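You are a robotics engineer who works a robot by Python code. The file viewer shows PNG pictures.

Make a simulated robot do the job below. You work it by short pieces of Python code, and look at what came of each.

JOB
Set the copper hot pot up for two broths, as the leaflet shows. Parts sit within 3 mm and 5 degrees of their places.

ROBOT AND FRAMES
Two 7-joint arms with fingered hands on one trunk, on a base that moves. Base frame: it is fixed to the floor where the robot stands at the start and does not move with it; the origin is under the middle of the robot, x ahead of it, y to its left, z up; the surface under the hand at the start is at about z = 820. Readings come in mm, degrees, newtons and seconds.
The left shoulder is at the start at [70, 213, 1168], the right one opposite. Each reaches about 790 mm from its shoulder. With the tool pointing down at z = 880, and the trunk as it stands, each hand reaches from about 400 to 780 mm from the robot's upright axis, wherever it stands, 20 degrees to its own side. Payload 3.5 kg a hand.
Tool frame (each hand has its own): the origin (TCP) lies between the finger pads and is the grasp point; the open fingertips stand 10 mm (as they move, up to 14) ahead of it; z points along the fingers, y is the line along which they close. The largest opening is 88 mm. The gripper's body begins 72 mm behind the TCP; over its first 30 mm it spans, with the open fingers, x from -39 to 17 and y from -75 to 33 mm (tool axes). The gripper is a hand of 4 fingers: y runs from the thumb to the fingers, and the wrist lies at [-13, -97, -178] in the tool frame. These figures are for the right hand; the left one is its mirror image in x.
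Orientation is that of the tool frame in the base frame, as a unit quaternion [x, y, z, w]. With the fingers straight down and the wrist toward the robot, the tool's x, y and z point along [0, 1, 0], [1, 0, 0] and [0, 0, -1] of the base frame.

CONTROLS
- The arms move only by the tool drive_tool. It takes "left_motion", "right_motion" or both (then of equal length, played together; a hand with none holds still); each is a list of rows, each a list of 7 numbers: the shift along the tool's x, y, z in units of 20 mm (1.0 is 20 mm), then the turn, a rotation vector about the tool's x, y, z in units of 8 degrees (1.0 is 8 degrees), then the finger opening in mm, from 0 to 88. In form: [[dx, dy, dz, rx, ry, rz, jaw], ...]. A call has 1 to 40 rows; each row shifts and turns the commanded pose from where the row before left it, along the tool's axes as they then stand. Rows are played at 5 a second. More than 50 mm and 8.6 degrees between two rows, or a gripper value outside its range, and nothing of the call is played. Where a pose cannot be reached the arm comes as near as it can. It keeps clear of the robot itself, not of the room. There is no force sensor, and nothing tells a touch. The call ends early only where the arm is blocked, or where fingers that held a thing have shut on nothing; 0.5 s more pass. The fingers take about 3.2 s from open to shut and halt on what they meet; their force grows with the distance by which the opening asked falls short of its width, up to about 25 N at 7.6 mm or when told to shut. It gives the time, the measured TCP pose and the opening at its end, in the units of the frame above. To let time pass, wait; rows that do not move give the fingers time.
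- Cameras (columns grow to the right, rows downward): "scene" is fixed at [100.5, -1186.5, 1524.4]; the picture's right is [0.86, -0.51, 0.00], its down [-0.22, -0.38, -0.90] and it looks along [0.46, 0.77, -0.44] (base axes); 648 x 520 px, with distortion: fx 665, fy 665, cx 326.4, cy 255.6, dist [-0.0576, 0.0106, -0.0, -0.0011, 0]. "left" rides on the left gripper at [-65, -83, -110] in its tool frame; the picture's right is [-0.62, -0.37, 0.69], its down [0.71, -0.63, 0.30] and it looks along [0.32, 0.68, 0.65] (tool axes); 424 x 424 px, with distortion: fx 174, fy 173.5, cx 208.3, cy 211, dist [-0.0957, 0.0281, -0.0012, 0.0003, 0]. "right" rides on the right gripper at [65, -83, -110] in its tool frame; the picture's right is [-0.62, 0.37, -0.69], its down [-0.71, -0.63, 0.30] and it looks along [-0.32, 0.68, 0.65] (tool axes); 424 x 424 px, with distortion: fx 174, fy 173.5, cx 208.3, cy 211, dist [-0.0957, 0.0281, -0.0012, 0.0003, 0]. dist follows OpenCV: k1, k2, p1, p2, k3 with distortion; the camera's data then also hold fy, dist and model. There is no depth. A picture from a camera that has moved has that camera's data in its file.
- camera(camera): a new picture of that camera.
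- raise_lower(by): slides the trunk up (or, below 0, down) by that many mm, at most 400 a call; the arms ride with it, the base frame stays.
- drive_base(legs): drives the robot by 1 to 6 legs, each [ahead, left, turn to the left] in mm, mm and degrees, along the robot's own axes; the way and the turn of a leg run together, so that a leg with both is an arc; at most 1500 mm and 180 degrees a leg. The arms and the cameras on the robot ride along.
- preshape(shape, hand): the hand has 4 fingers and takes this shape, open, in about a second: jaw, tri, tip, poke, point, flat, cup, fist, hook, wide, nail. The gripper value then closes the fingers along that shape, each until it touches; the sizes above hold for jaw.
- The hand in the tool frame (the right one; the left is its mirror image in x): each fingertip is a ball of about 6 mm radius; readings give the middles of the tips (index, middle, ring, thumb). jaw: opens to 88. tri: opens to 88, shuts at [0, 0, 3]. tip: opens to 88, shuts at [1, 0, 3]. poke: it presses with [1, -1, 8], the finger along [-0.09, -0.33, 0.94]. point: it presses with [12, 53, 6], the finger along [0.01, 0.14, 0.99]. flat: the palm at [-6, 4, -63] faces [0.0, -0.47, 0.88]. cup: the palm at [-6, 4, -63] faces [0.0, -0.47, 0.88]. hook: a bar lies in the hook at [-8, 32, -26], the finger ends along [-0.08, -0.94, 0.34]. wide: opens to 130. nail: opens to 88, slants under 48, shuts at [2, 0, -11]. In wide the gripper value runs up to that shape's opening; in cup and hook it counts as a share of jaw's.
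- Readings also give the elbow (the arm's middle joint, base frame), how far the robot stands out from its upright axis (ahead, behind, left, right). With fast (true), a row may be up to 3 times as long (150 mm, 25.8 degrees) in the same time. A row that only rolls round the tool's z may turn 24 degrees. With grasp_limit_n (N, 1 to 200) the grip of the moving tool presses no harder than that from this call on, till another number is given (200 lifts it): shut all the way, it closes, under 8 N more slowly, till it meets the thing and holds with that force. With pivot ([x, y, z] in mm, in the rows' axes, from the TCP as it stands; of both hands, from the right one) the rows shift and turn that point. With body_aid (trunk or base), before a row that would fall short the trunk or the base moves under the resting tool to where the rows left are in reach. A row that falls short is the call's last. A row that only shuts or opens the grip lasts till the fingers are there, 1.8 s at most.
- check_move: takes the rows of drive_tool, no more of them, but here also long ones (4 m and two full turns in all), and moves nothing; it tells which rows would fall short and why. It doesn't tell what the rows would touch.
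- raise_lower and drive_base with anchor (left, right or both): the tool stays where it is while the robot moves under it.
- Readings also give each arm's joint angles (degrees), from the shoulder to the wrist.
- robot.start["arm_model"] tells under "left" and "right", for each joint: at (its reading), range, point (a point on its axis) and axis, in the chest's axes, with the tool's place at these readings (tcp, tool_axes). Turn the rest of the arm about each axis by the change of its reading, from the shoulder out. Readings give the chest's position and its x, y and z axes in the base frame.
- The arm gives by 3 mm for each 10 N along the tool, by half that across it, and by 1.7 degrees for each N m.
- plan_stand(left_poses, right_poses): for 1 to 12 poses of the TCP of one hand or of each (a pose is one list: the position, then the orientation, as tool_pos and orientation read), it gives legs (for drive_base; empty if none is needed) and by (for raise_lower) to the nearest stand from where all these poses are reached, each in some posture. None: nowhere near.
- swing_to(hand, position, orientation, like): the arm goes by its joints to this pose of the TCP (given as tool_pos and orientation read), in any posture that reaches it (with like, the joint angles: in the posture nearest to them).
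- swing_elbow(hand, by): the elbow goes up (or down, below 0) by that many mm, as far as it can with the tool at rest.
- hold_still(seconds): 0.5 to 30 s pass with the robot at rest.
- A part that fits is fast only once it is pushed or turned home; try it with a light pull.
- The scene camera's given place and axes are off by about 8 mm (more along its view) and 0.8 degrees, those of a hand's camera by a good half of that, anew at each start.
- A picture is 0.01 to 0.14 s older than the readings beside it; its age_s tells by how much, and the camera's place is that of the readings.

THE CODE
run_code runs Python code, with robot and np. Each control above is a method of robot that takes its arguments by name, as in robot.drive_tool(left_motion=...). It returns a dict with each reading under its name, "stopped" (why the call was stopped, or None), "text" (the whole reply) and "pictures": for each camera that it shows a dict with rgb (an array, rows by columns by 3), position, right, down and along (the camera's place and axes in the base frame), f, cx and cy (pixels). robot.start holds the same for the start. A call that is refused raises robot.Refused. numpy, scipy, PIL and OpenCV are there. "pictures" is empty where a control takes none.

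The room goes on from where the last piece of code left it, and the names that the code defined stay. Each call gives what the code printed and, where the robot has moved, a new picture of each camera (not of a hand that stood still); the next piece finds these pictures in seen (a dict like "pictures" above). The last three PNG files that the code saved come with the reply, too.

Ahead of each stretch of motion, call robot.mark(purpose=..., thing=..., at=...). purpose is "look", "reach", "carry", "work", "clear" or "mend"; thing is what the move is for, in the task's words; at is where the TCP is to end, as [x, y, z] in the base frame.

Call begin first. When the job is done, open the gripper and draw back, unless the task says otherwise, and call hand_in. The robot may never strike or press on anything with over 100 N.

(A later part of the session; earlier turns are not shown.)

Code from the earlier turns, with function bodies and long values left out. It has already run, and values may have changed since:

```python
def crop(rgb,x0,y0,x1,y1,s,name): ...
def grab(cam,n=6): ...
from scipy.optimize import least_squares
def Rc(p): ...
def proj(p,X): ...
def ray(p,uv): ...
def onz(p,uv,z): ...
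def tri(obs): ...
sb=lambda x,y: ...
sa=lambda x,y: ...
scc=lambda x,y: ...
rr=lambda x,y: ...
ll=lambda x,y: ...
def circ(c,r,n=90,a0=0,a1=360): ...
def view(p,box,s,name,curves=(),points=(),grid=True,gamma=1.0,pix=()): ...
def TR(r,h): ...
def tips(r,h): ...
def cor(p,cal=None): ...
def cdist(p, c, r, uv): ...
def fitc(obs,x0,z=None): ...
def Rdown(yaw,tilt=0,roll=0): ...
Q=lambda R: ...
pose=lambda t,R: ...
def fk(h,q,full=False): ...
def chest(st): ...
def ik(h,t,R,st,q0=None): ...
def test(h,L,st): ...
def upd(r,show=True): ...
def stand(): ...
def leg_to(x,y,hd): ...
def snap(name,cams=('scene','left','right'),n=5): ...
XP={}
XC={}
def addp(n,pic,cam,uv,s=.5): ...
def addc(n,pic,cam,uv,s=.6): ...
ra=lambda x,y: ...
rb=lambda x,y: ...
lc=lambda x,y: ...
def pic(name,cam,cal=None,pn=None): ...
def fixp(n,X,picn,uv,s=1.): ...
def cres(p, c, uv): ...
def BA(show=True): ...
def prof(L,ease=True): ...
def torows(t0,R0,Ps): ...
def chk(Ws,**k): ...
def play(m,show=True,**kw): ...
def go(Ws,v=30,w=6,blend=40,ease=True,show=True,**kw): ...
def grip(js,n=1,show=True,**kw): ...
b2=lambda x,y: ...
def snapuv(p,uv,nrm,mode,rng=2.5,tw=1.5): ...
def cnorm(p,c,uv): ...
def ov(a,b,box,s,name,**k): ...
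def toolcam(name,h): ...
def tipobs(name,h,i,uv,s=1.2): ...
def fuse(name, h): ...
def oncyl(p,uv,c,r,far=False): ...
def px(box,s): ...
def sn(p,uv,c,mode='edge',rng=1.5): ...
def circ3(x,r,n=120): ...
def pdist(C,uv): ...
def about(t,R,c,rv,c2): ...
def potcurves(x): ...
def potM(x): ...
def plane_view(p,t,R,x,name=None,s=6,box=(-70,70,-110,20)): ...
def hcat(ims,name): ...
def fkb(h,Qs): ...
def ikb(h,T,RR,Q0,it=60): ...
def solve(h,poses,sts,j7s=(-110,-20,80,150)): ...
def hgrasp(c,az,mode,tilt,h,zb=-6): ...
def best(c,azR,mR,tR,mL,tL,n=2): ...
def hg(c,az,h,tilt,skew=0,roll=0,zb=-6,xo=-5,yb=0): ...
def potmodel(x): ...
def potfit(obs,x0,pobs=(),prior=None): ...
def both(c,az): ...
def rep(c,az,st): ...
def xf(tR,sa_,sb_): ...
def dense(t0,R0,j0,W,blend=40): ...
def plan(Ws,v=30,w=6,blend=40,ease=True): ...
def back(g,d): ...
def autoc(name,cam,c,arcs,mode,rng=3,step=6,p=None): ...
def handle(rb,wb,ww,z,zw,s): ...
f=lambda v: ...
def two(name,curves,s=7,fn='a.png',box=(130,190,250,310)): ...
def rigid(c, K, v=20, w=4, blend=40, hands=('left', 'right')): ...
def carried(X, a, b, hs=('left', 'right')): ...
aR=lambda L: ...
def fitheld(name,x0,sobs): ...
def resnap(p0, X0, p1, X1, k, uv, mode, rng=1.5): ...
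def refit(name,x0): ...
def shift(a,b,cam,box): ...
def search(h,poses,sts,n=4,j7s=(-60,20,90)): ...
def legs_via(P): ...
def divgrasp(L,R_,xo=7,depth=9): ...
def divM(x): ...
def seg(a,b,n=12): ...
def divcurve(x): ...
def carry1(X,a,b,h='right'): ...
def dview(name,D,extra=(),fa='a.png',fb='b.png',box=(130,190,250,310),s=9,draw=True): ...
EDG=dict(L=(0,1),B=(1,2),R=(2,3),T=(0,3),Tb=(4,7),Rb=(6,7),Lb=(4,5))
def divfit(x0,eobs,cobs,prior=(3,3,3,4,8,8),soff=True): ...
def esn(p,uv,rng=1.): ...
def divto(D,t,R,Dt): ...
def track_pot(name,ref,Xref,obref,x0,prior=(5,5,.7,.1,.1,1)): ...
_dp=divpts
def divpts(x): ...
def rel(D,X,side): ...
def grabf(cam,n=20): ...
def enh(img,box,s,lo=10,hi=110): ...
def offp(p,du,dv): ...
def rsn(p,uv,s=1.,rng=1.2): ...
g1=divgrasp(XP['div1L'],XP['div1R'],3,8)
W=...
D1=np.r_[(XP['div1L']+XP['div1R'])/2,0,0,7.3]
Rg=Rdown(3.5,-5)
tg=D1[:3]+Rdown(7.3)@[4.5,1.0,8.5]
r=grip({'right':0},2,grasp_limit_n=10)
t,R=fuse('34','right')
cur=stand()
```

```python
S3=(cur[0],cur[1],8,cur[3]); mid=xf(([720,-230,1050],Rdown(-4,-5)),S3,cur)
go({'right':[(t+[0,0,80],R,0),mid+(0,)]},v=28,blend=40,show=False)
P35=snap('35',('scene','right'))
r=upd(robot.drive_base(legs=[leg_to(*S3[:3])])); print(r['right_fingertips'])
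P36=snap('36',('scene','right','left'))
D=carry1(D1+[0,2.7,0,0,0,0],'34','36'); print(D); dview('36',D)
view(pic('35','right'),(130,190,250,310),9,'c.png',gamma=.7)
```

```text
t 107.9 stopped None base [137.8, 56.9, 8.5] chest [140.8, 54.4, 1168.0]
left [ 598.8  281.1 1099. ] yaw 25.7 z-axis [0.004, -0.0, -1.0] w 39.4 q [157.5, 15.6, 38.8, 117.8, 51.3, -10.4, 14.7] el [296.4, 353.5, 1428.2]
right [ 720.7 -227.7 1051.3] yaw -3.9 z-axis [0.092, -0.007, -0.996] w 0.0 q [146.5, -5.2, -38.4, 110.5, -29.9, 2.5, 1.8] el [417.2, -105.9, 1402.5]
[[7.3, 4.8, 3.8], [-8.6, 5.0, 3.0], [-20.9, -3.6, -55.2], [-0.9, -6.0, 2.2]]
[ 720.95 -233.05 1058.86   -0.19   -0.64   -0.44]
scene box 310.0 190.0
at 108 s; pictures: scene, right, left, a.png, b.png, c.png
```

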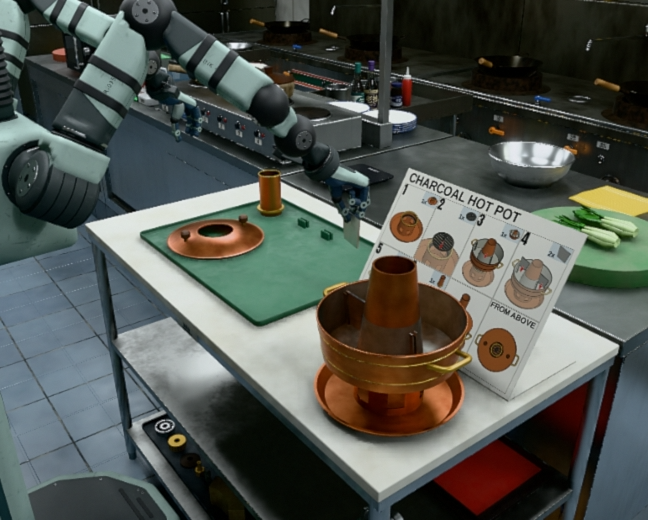

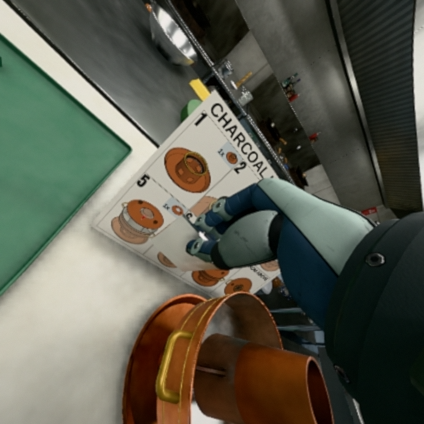

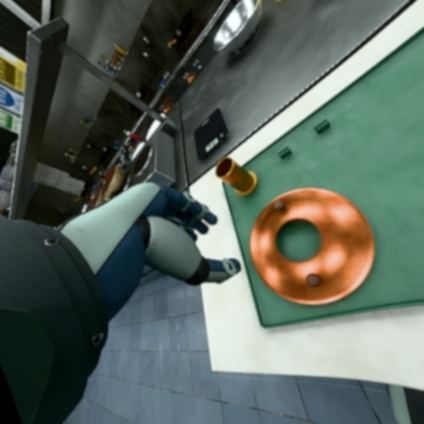

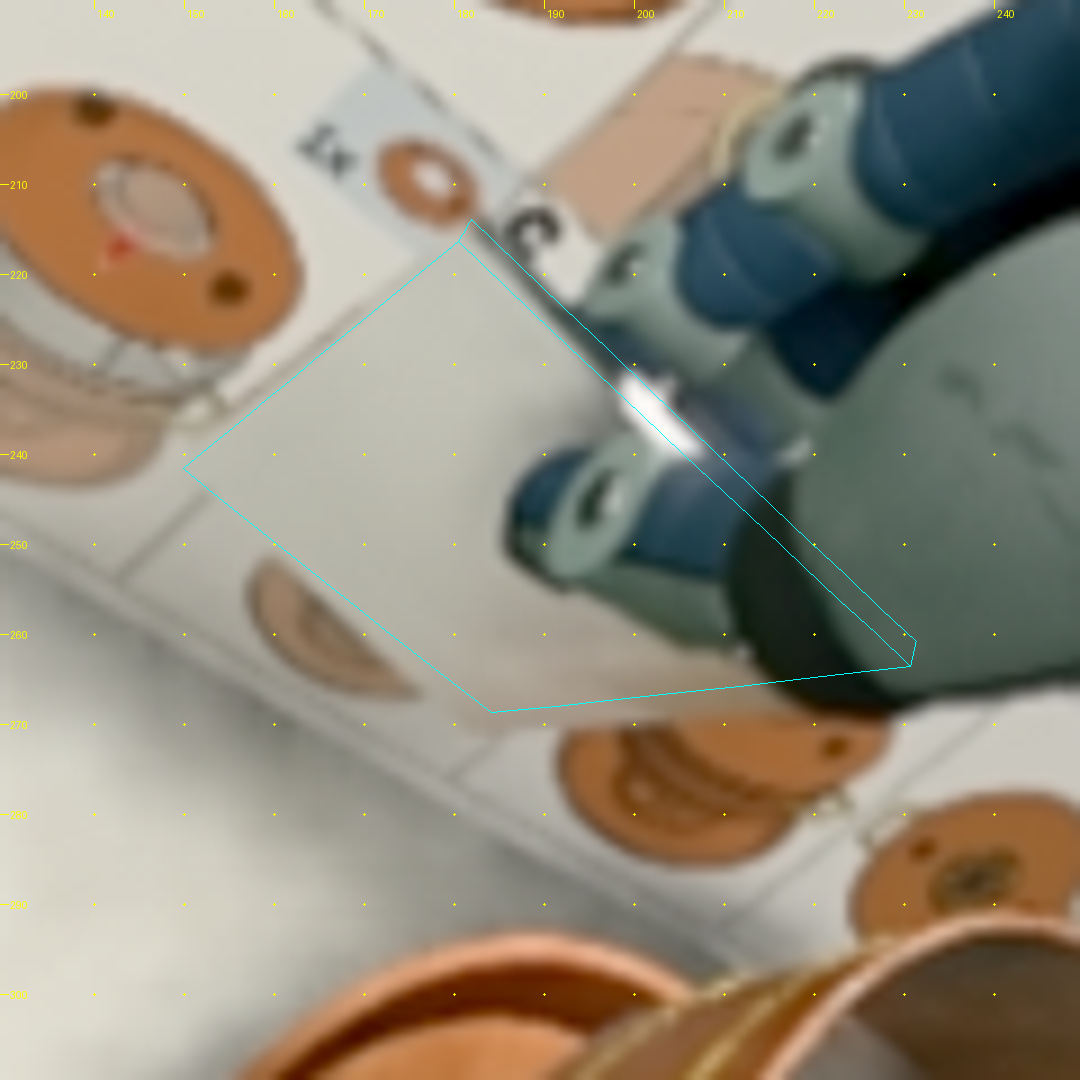

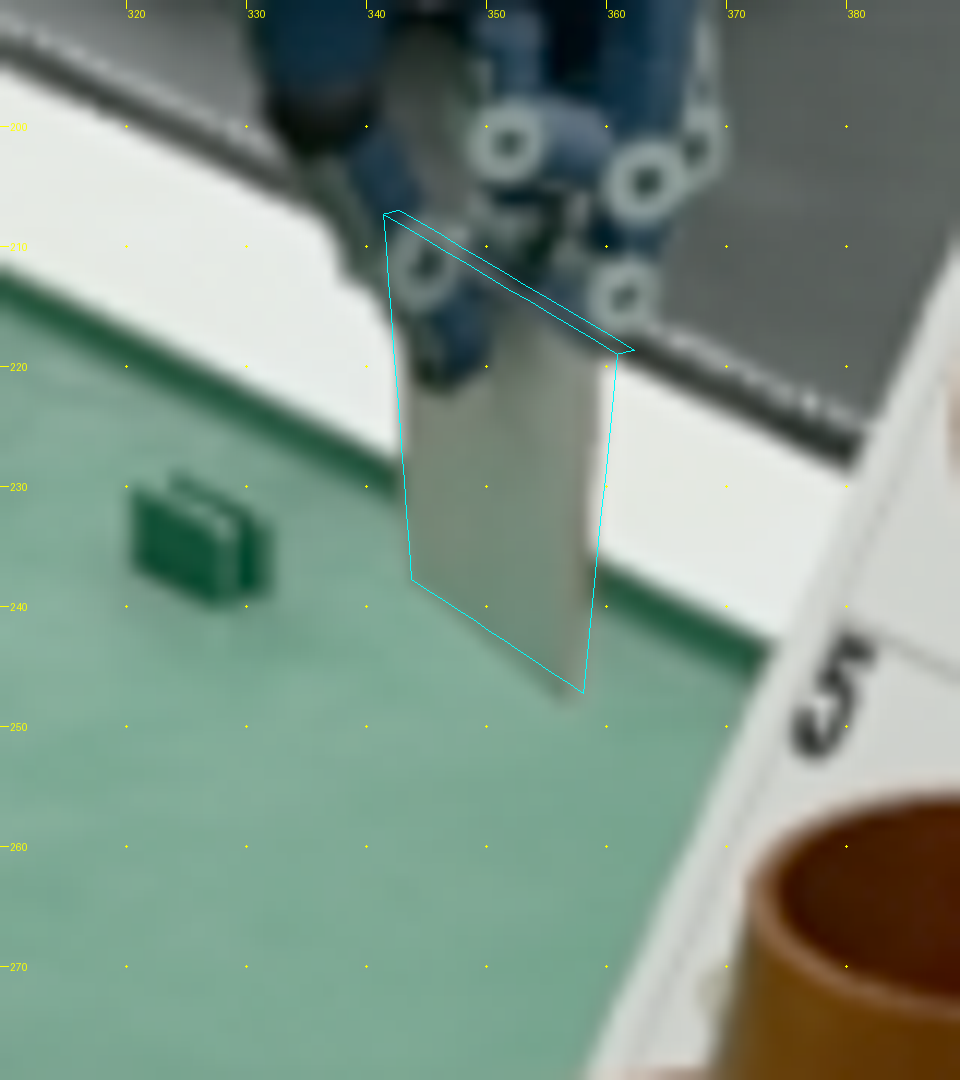

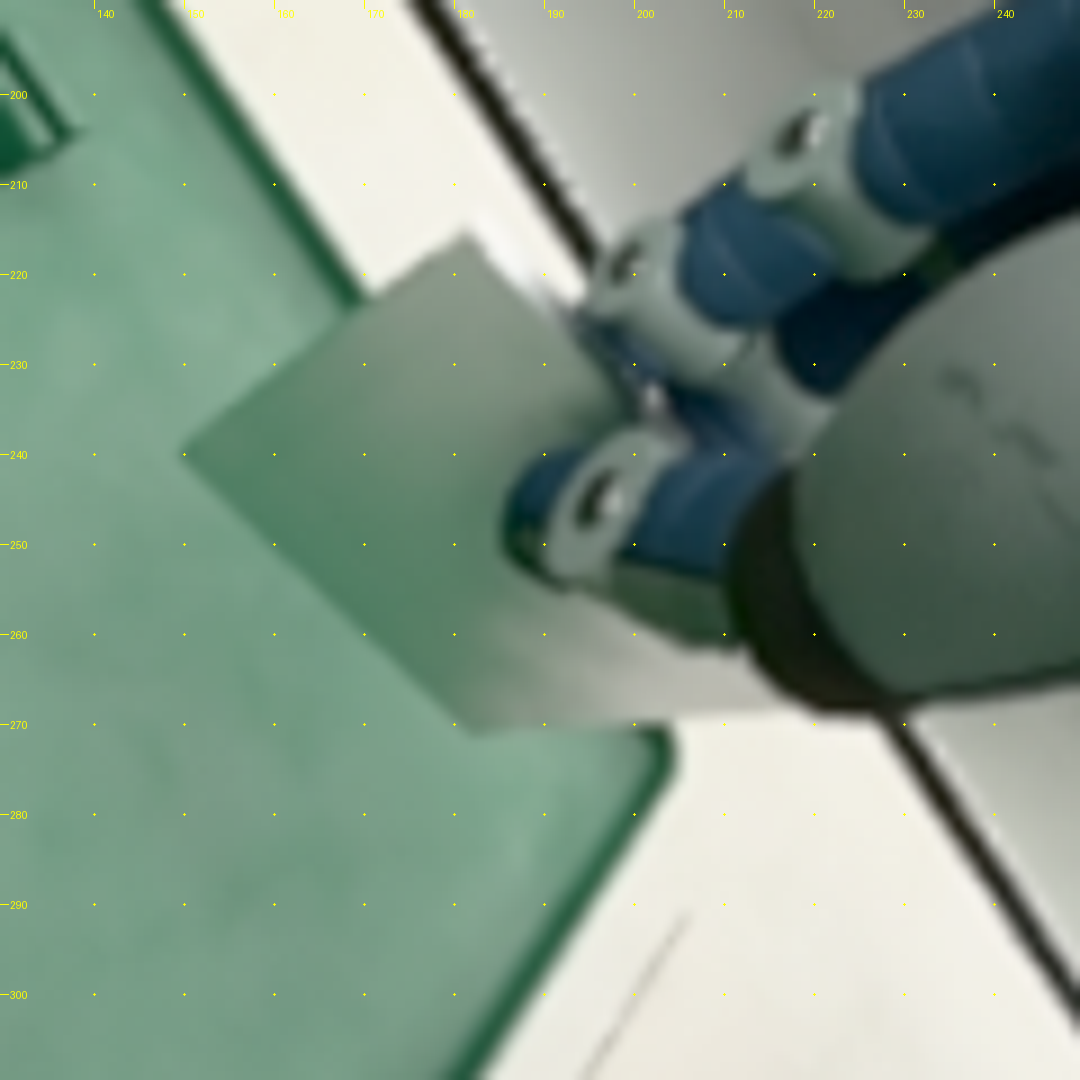

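```python
pr,ps=pic('36','right'),pic('36','scene'); p35=pic('35','right')
E35=[('L',esn(p35,[(152,238),(157,234),(163,229.3),(173,221.5),(178,217.8)])),('T',esn(p35,[(183,217.7),(186,220.8),(189,224)])),('B',esn(p35,[(152,242.6),(158,248.3),(165,255),(172,261.7),(179,268.5)])),('R',esn(p35,[(185,271),(191,270.5),(199,269.8),(206,269.2),(213,268.6)]))]
D36=divfit(D,[(pr,k,uv) for k,uv in E35]+[(ps,'L',esn(ps,[(343.2,223),(343.3,225),(343.4,227)])),(ps,'Rb',esn(ps,[(359.6,222),(359.2,227),(358.7,233)])),(ps,'B',esn(ps,[(347,240.5),(351,243.8),(354.5,246.8)]))],[(pr,1,(149.3,240)),(pr,2,(181.7,271.3)),(pr,0,(181,215.5))])
t,R=fuse('36','right')
XQ=np.array([657.0,-450.2,977,0,0,-83.5]); e2=potM(XQ)[:,0]; en=potM(XQ)[:,1]
DT=np.r_[XQ[:2]+81.3*e2[:2],967.3,0,0,6.5]; th,Rh=divto(D36,t,R,DT); print(th,Rh[:,2],np.degrees(np.arctan2(Rh[1,1],Rh[0,1])))
W={'right':[([745,-430,1052],Rh,0),([728,-537,1052],Rh,0),(th+[0,-1,88],Rh,0),(th+[0,0,68],Rh,0)]}
chk({'right':W['right']+[(th,Rh,0)]},v=24,blend=30)
```

```text
div [ 718.98 -232.35 1058.85    0.99   -0.8    -5.58    0.06    0.34] sd [0.6  0.36 0.76 0.36 0.34 0.4  0.32 0.44] rms 0.49
[ 666.72 -526.82  959.41] [ 0.08 -0.01 -1.  ] 8.222312970738091
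21 rows; every row is in reach
right fingertips at the last pose, as now bent (base frame): [[671.0, -520.0, 955.0], [673.0, -535.0, 957.0], [662.0, -549.0, 1014.0], [661.0, -530.0, 957.0]]
at 108 s; pictures: scene
```

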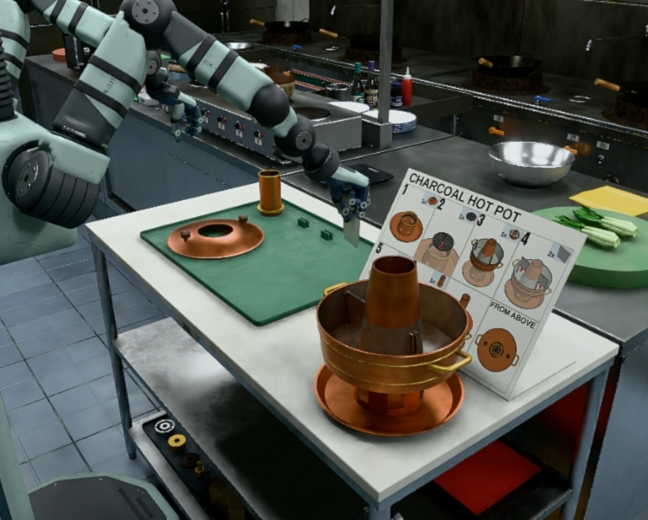

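```python
r=go(W,v=24,blend=30); print(r['right_fingertips'])
P37=snap('37',('scene','right'),n=8)
D=carry1(D36,'36','37'); print(D); rel(D,XQ,1)
dview('37',D,potcurves(XQ),box=(110,190,240,320),s=8)
view(pic('37','right'),(0,120,280,424),4,'c.png',gamma=.7)
```

```text
t 112.6 stopped None base [137.8, 56.9, 8.5] chest [141.4, 53.2, 1168.0]
left [ 599.1  279.2 1100.9] yaw 25.7 z-axis [0.004, -0.0, -1.0] w 39.4 q [157.5, 15.8, 38.7, 117.7, 51.3, -10.3, 14.5] el [296.1, 355.6, 1423.1]
right [ 668.  -526.2 1027.5] yaw 8.2 z-axis [0.081, -0.001, -0.997] w 0.0 q [142.3, 47.2, -56.6, 60.1, -54.9, -25.4, -23.8] el [395.5, -360.2, 1302.9]
[[6.0, 4.4, 3.4], [-7.2, 5.6, 2.8], [-20.9, -3.6, -55.2], [-0.9, -6.0, 2.2]]
[ 666.32 -530.03 1035.44    0.28   -0.05    6.4 ]
corners in pot frame (r, off-plane, z): [[47.3, 0.3, 58.6], [55.2, 0.3, -0.4], [105.0, 0.2, -0.7], [113.5, 0.2, 58.3]]
scene box 390.0 280.0
at 113 s; pictures: scene, right, a.png, b.png, c.png
```

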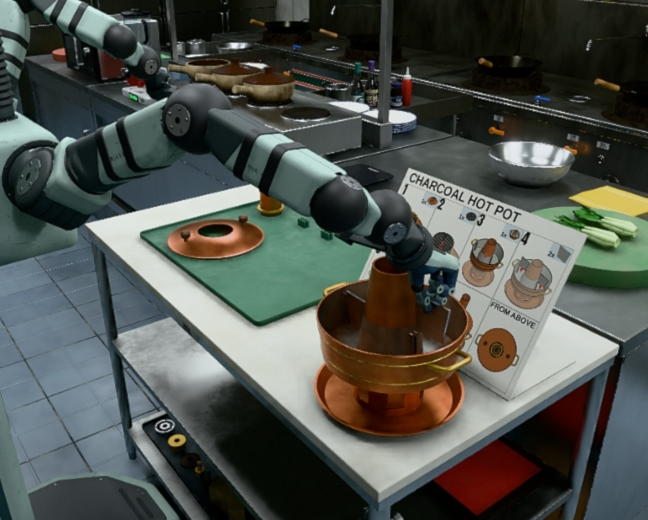

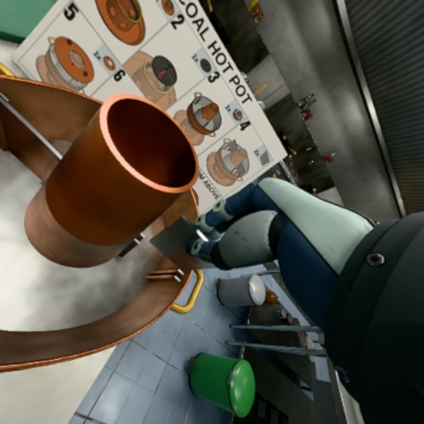

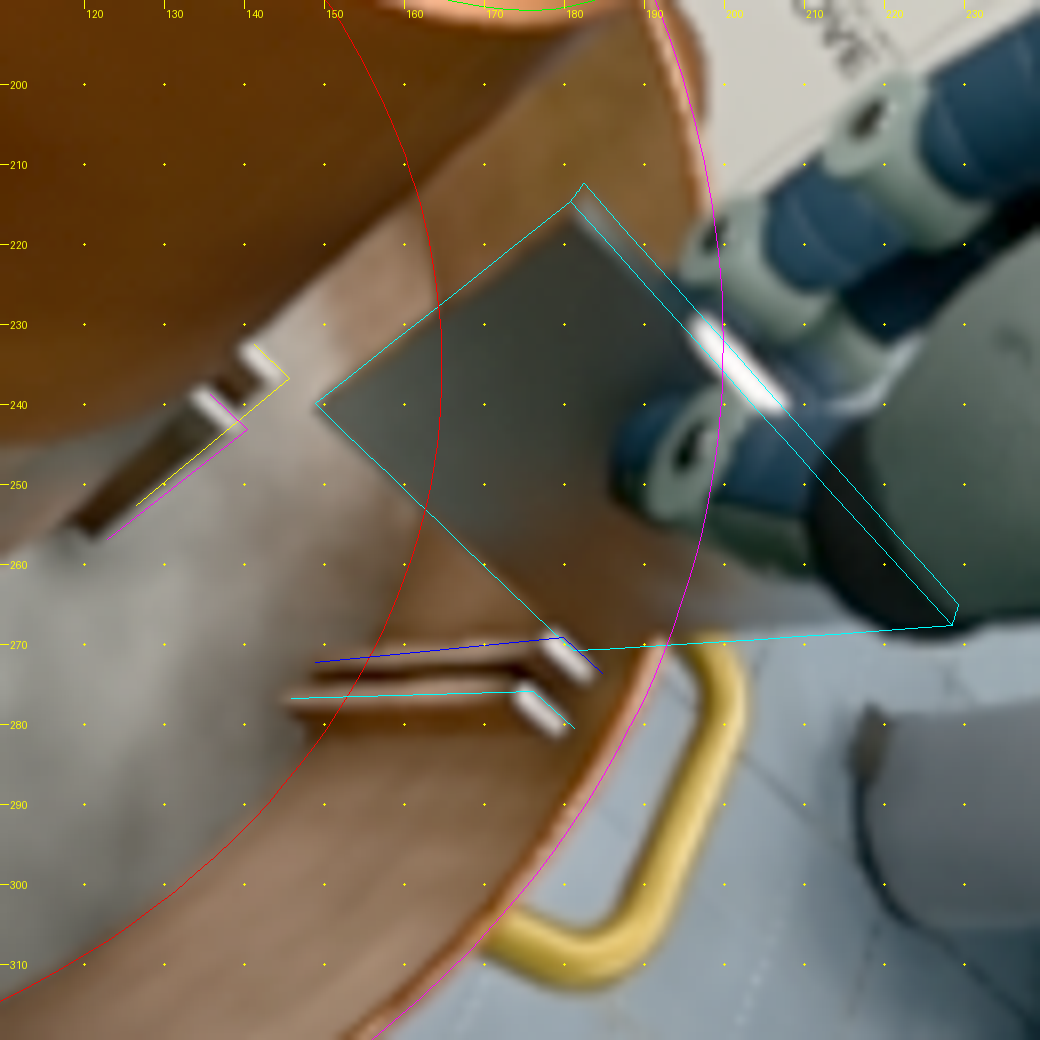

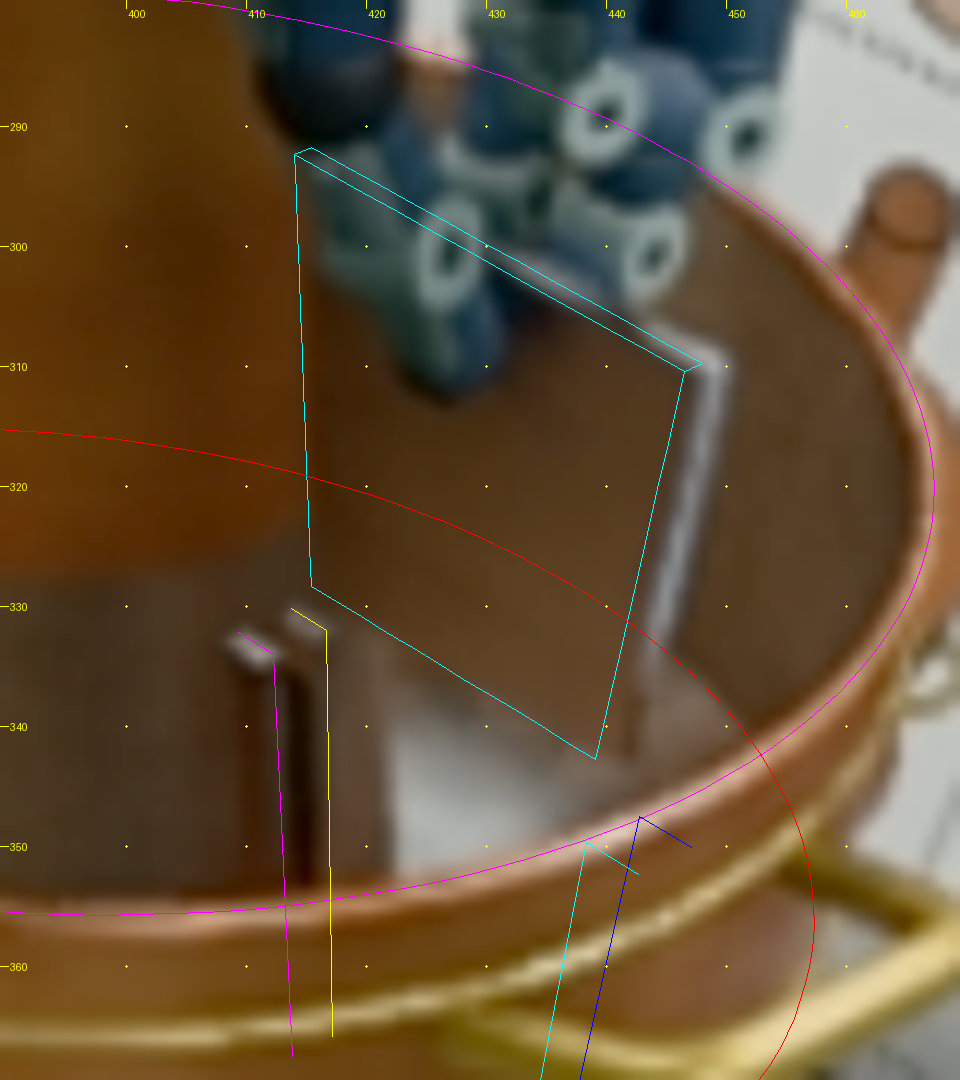

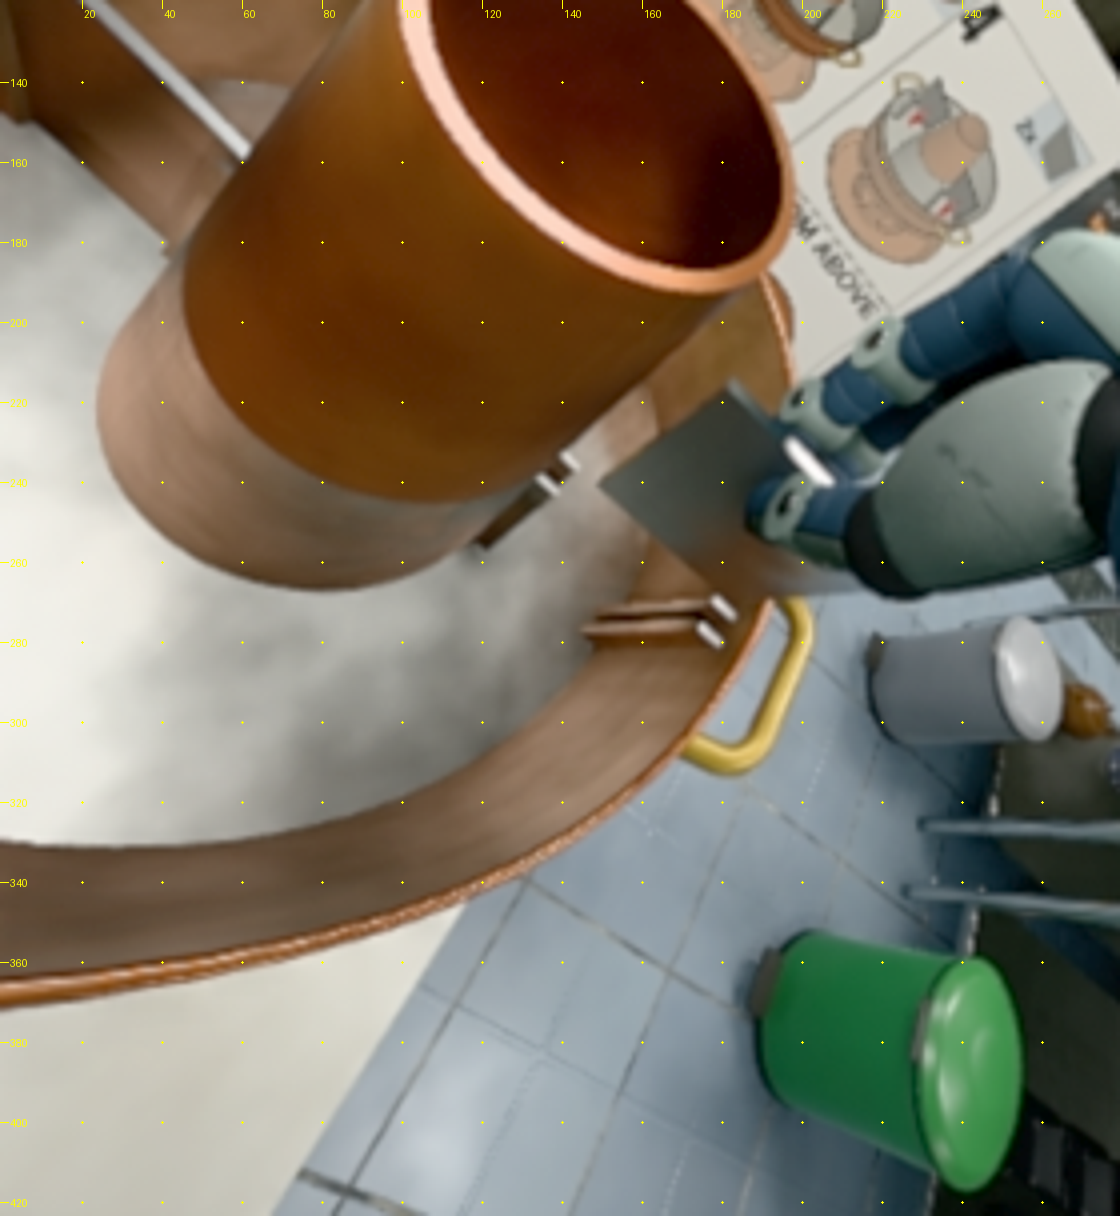

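```python
import inspect
print(fuse('37','right'))
dview('37',D,extra=potcurves(XQ)[3:],box=(120,190,250,310),s=9)
view(pic('37','right'),(0,0,424,424),2,'c.png',grid=False,gamma=.7)
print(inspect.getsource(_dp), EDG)
```

```text
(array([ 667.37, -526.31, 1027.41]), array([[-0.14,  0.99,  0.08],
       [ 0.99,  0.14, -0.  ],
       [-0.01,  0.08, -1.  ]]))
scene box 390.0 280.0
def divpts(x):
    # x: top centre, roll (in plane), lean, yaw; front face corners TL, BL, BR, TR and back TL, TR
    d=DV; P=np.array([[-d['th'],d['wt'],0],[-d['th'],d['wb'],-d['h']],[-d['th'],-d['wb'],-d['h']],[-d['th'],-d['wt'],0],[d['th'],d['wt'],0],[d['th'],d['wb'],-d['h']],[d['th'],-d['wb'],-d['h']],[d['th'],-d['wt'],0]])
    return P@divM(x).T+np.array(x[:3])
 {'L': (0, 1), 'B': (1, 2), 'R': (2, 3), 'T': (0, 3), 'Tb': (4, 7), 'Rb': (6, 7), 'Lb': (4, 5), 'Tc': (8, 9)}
at 113 s; pictures: a.png, b.png, c.png
```

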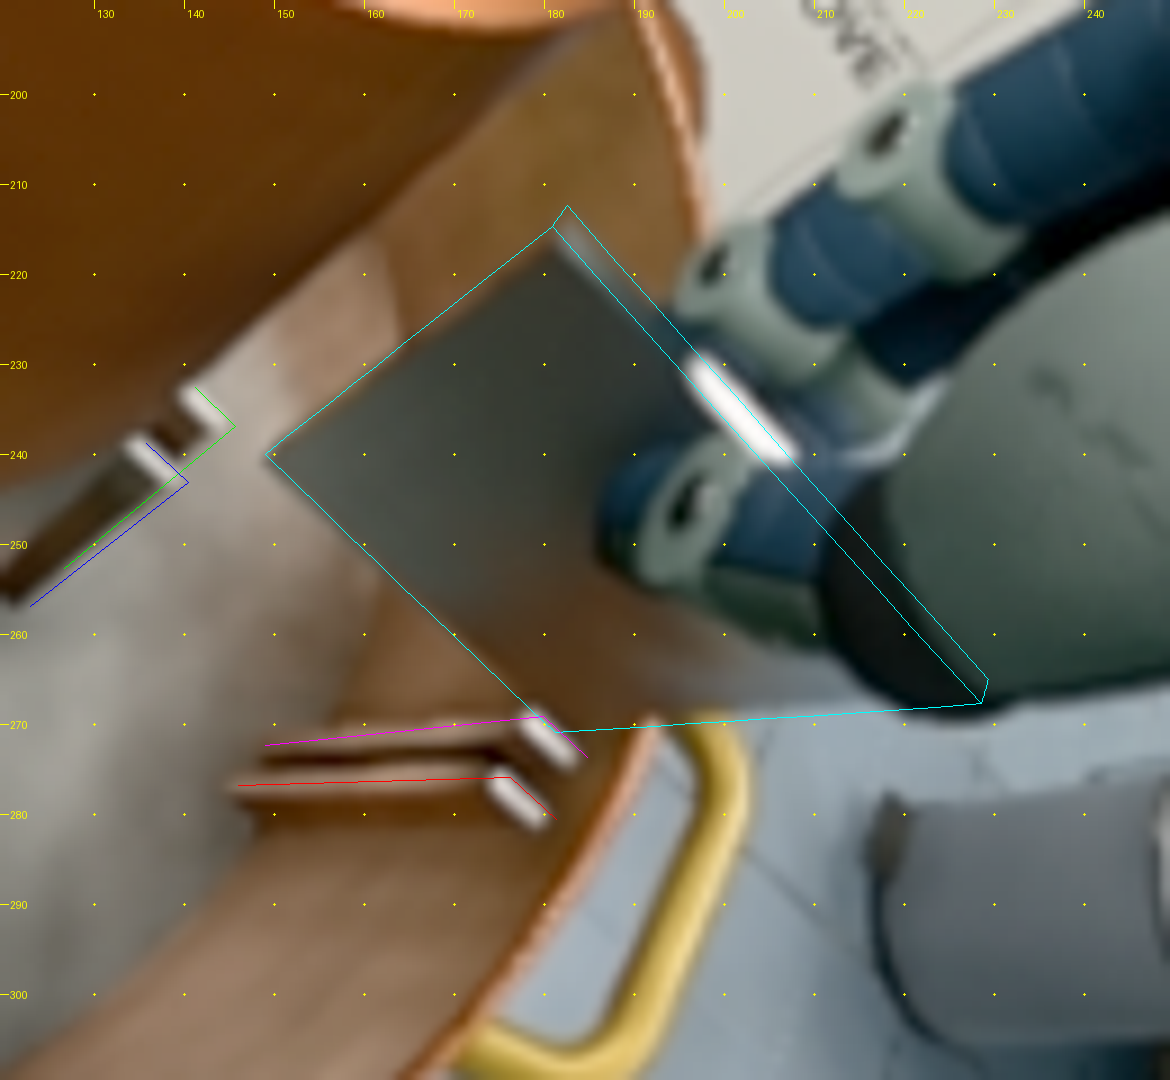

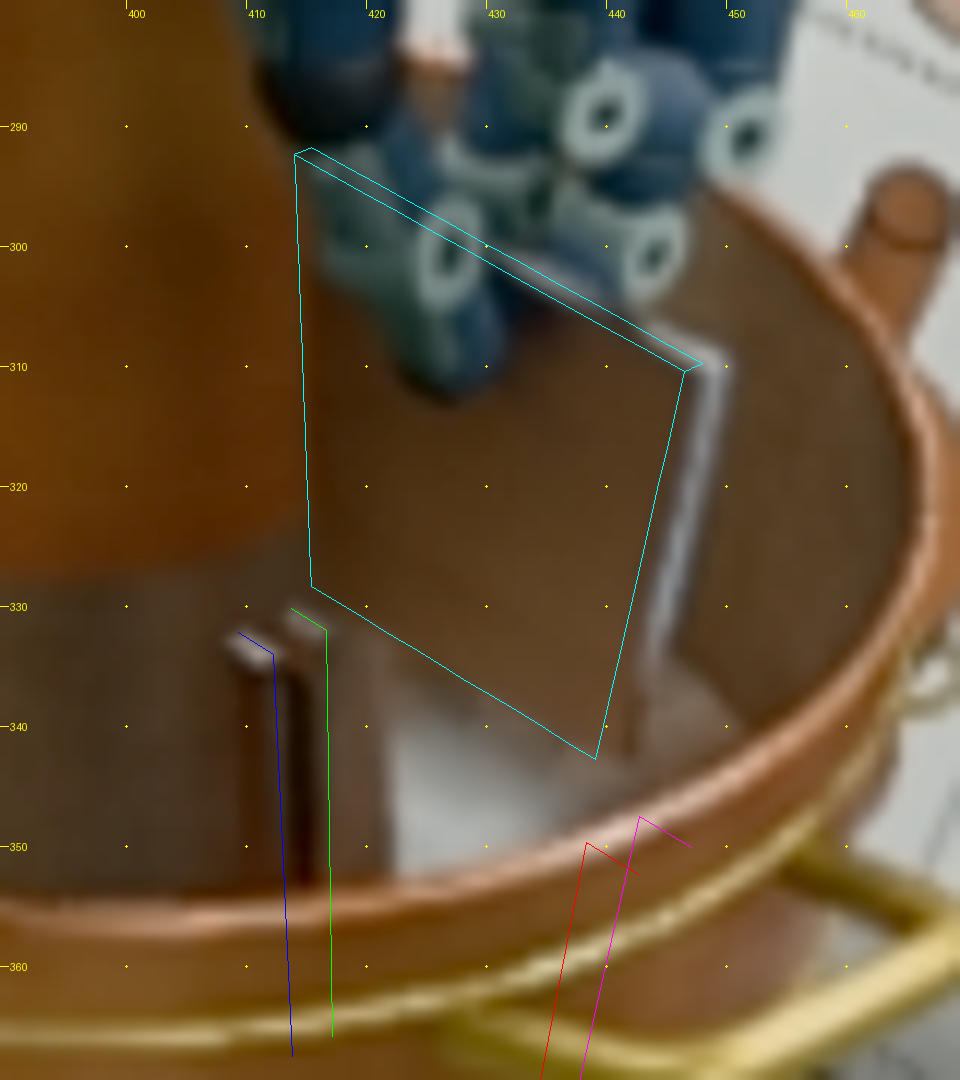

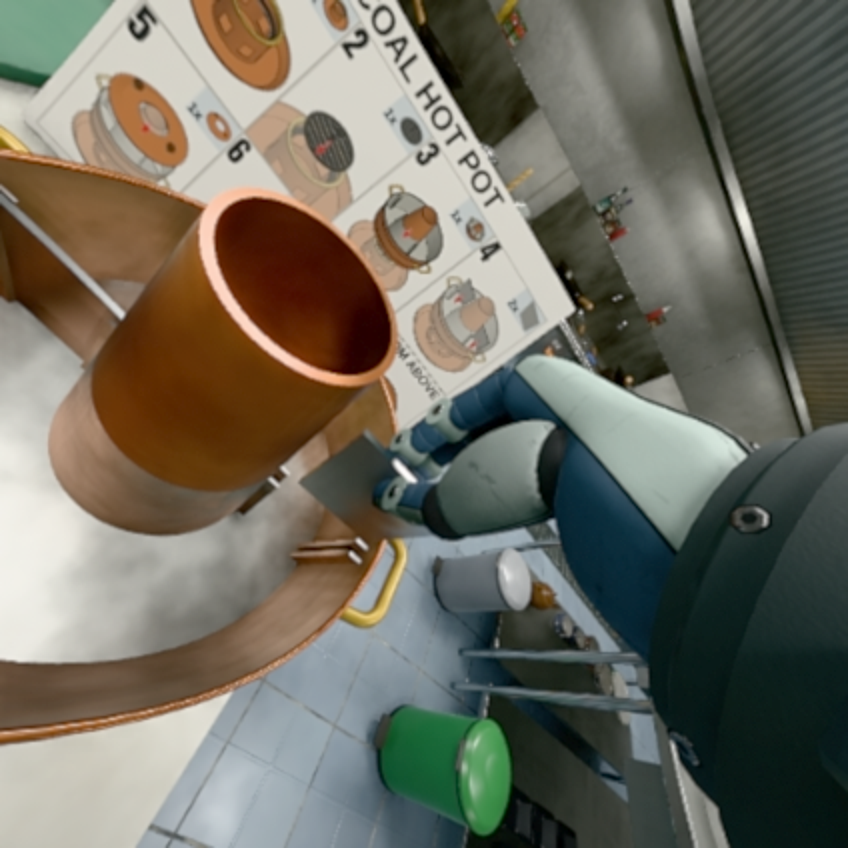

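```python
ph=pic('37','right'); ps=pic('37','scene')
rimc=np.r_[XQ[:3],118.35]; chc=np.r_[XQ[:2],XQ[2]+85.7,32.36]
o_rim=autoc('37','right',rimc,[(195,258),(305,322),(40,85)],1.,2.0,4)
o_ch=autoc('37','right',chc,[(0,354)],1.,3.0,10)
s_rim=autoc('37','scene',rimc,[(150,350)],1.,1.5,6)
s_ch=autoc('37','scene',chc,[(120,300)],1.,1.5,12)
view(ph,(0,60,260,380),3.5,'a.png',curves=potcurves(XQ)[:2],pix=np.r_[o_rim,o_ch],gamma=.7)
view(ps,(310,230,480,380),6,'b.png',curves=potcurves(XQ)[:2],pix=np.r_[s_rim,s_ch],gamma=.7)
```

```text
at 113 s; pictures: a.png, b.png
```

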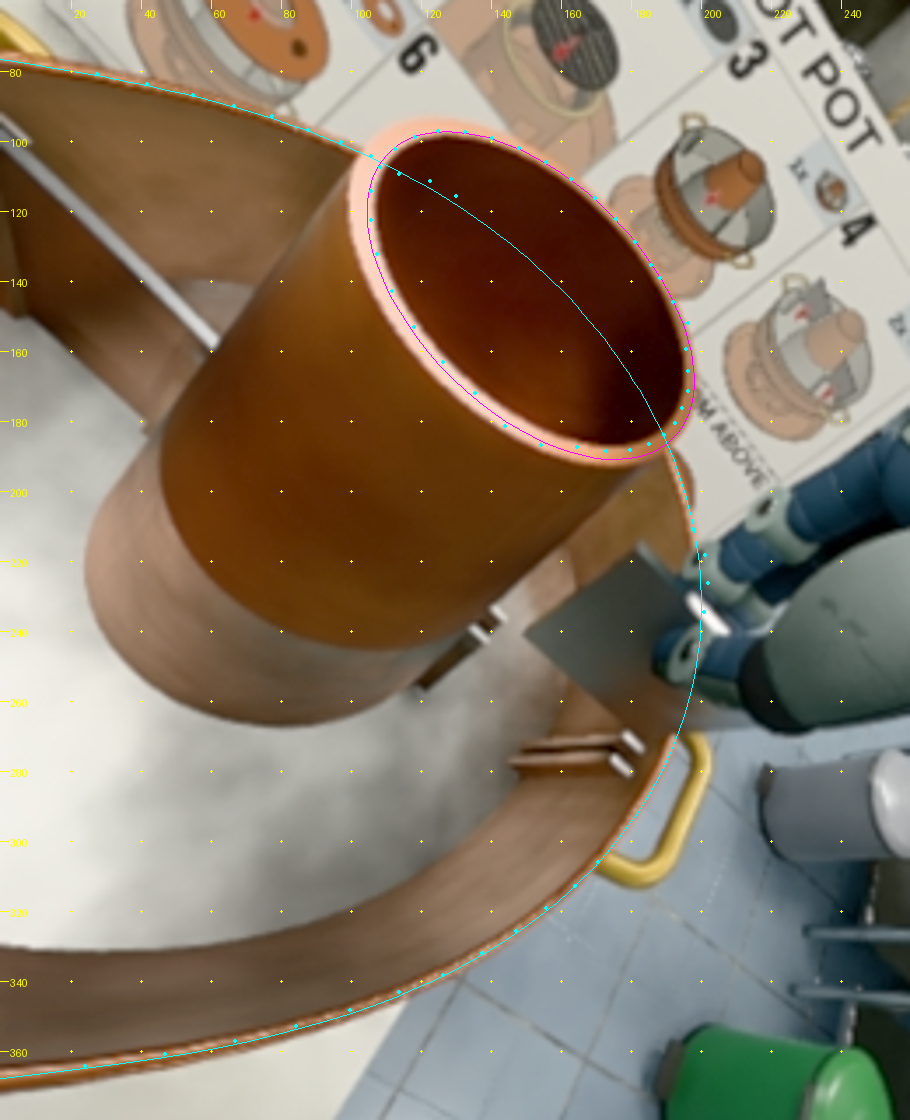

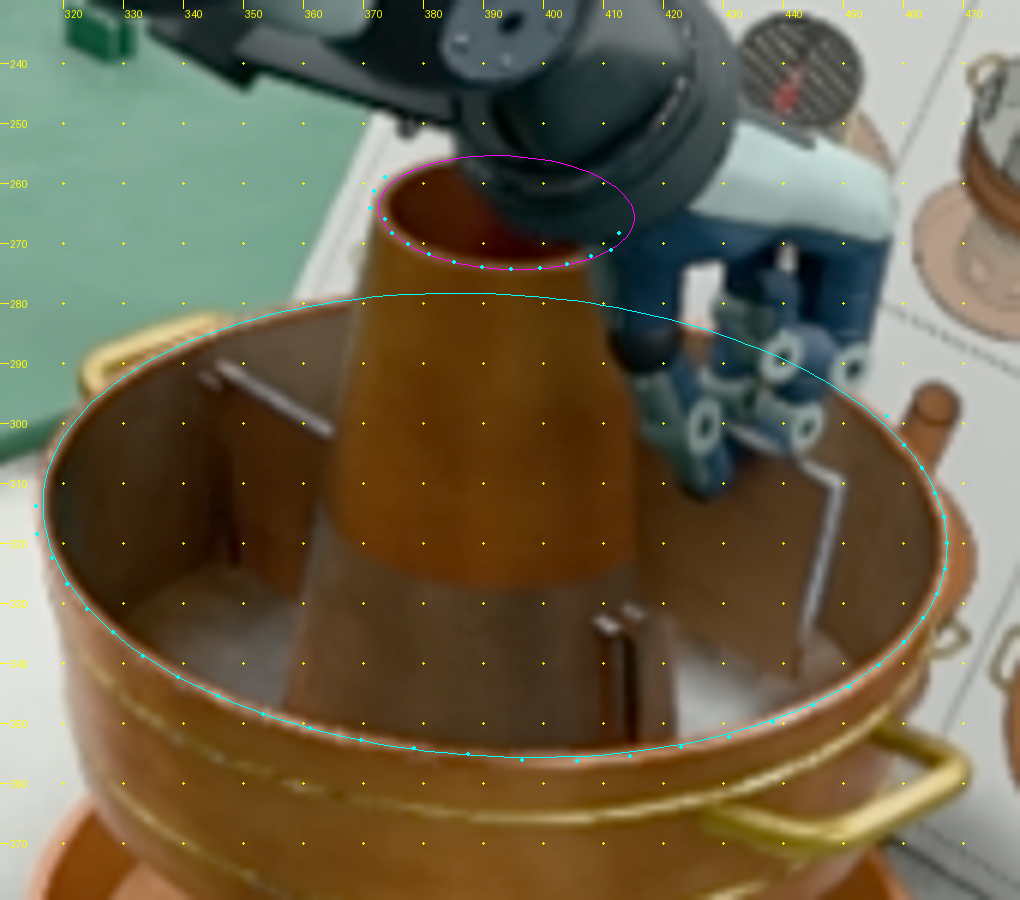

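```python
def relfit(name,D0,ribs_h,ribs_s,eh,es,cs=(),rim=None,ch=None,show=True,camprior=(1.5,1.5,1.5,.3,.3,.3)):
    ph=pic(name,'right'); ps=pic(name,'scene')
    def parts(v):
        X=XQ.copy(); X[5]+=v[14]
        return cor(ph,{'right':v[6:12]}),offp(ps,*v[12:14]),X
    def f(v):
        h,s,X=parts(v); M=potM(X); P=divpts(v[:6]); r=[]; m=potmodel(X)
        for Xp,uv in ribs_h: r.append((proj(h,M@np.array(Xp)+X[:3])[0]-uv)/.4)
        for Xp,uv in ribs_s: r.append((proj(s,M@np.array(Xp)+X[:3])[0]-uv)/.3)
        for k,uv in eh: a,b=EDG[k]; r.append(pdist(proj(h,seg(P[a],P[b])),np.array(uv,float))/.4)
        for k,uv in es:
            if k=='Rc': C=seg((P[2]+P[6])/2,(P[3]+P[7])/2)
            else: a,b=EDG[k]; C=seg(P[a],P[b])
            r.append(pdist(proj(s,C),np.array(uv,float))/.3)
        if rim is not None: r.append(pdist(proj(h,m['rim']),rim)/1.)
        if ch is not None: r.append(pdist(proj(h,m['chim']),ch)/2.)
        r+= [(v[:6]-D0)/np.array([4,4,4,1.5,1.5,1.5]),v[6:12]/np.array(camprior),v[12:14]/.5,v[14:]/.6]
        return np.concatenate(r)
    o=least_squares(f,np.r_[D0,np.zeros(9)],loss='soft_l1',f_scale=1.5); sd=np.sqrt(np.diag(np.linalg.inv(o.jac.T@o.jac)))
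    h,s,X=parts(o.x)
    if show:
        print('div',o.x[:6],'sd',sd[:6]); print('cam shift',h['position']-ph['position'],o.x[9:12],'scene',o.x[12:14],'pot yaw',X[5],'rms %.2f'%np.sqrt(np.mean(o.fun**2))); rel(o.x[:6],X,1)
    return o.x[:6],h,s,X
print(potM(XQ))
RH=[([49.5,4.7,-10.5],(142,234.6)),([49.5,-4.7,-10.5],(136.65,240.85)),([112,4.7,-10],(180.5,271.75)),([112,-4.7,-10],(176.8,278.3))]
RS=[([49.5,4.7,-10.5],(415.0,331.6)),([49.5,-4.7,-10.5],(410.4,333.7))]
EH=[(k,esn(ph,uv,1.2)) for k,uv in E35]
for (k,a),(_,b) in zip(EH,E35): print(k,(a-b).round(2).tolist())
ES=[('Rc',rsn(ps,[(448.7,313),(447.8,317),(446.9,321),(446,325),(445.1,329),(444.2,333)],1.,1.2)),('Tc',rsn(ps,[(432.5,301.3),(435,302.7),(437.5,304),(445,307.6),(447,308.7)],1.,1.))]
print(ES)
good=np.ones(len(o_rim),bool); d=pdist(proj(ph,potmodel(XQ)['rim']),o_rim); print(d.round(1))
D37,h37,s37,X37=relfit('37',D,RH,RS,EH,ES,rim=o_rim[np.abs(d)<1.0],ch=o_ch)
view(h37,(120,190,250,310),9,'a.png',curves=[divcurve(D37)]+potcurves(X37)[3:],gamma=.7)
view(s37,(390,280,470,370),12,'b.png',curves=[divcurve(D37)]+potcurves(X37)[3:],gamma=.7)
```

```text
[[ 0.11  0.99  0.  ]
 [-0.99  0.11  0.  ]
 [ 0.    0.    1.  ]]
L [[0.0, 0.0], [0.24, 0.32], [0.24, 0.32], [0.73, 0.95], [0.49, 0.63]]
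T [[-0.68, 0.59], [-0.45, 0.39], [-0.45, 0.39]]
B [[-0.55, 0.58], [-0.34, 0.36], [0.07, -0.07], [0.14, -0.15], [0.14, -0.15]]
R [[0.09, 1.2], [-0.05, -0.7], [-0.07, -0.9], [-0.06, -0.8], [-0.08, -1.0]]
[('Rc', array([[448.8 , 313.02],
       [448.  , 317.04],
       [447.  , 321.02],
       [446.1 , 325.02],
       [445.  , 328.98],
       [444.1 , 332.98]])), ('Tc', array([[432.5 , 301.3 ],
       [435.05, 302.61],
       [437.59, 303.82],
       [445.  , 307.6 ],
       [447.  , 308.7 ]]))]
[ 0.7  0.8  1.   1.2  1.1  1.   0.4  0.5  0.5  0.7  0.2  0.2 -0.8 -2.  -2.   0.2 -2.  -2.   0.6 -0.5 -0.5 -0.4 -0.7 -0.4 -0.4 -0.3 -0.4]
div [ 667.95 -531.25 1035.35    0.18    0.37    8.8 ] sd [0.57 0.29 0.49 0.48 0.39 0.53]
cam shift [-0.48 -0.97 -0.02] [-0.37 -0.25  0.33] scene [0.15 0.2 ] pot yaw -83.73857866060968 rms 0.81
corners in pot frame (r, off-plane, z): [[48.7, 0.6, 58.5], [56.7, 0.5, -0.6], [106.5, 2.8, -0.7], [114.8, 3.5, 58.2]]
at 113 s; pictures: a.png, b.png
```

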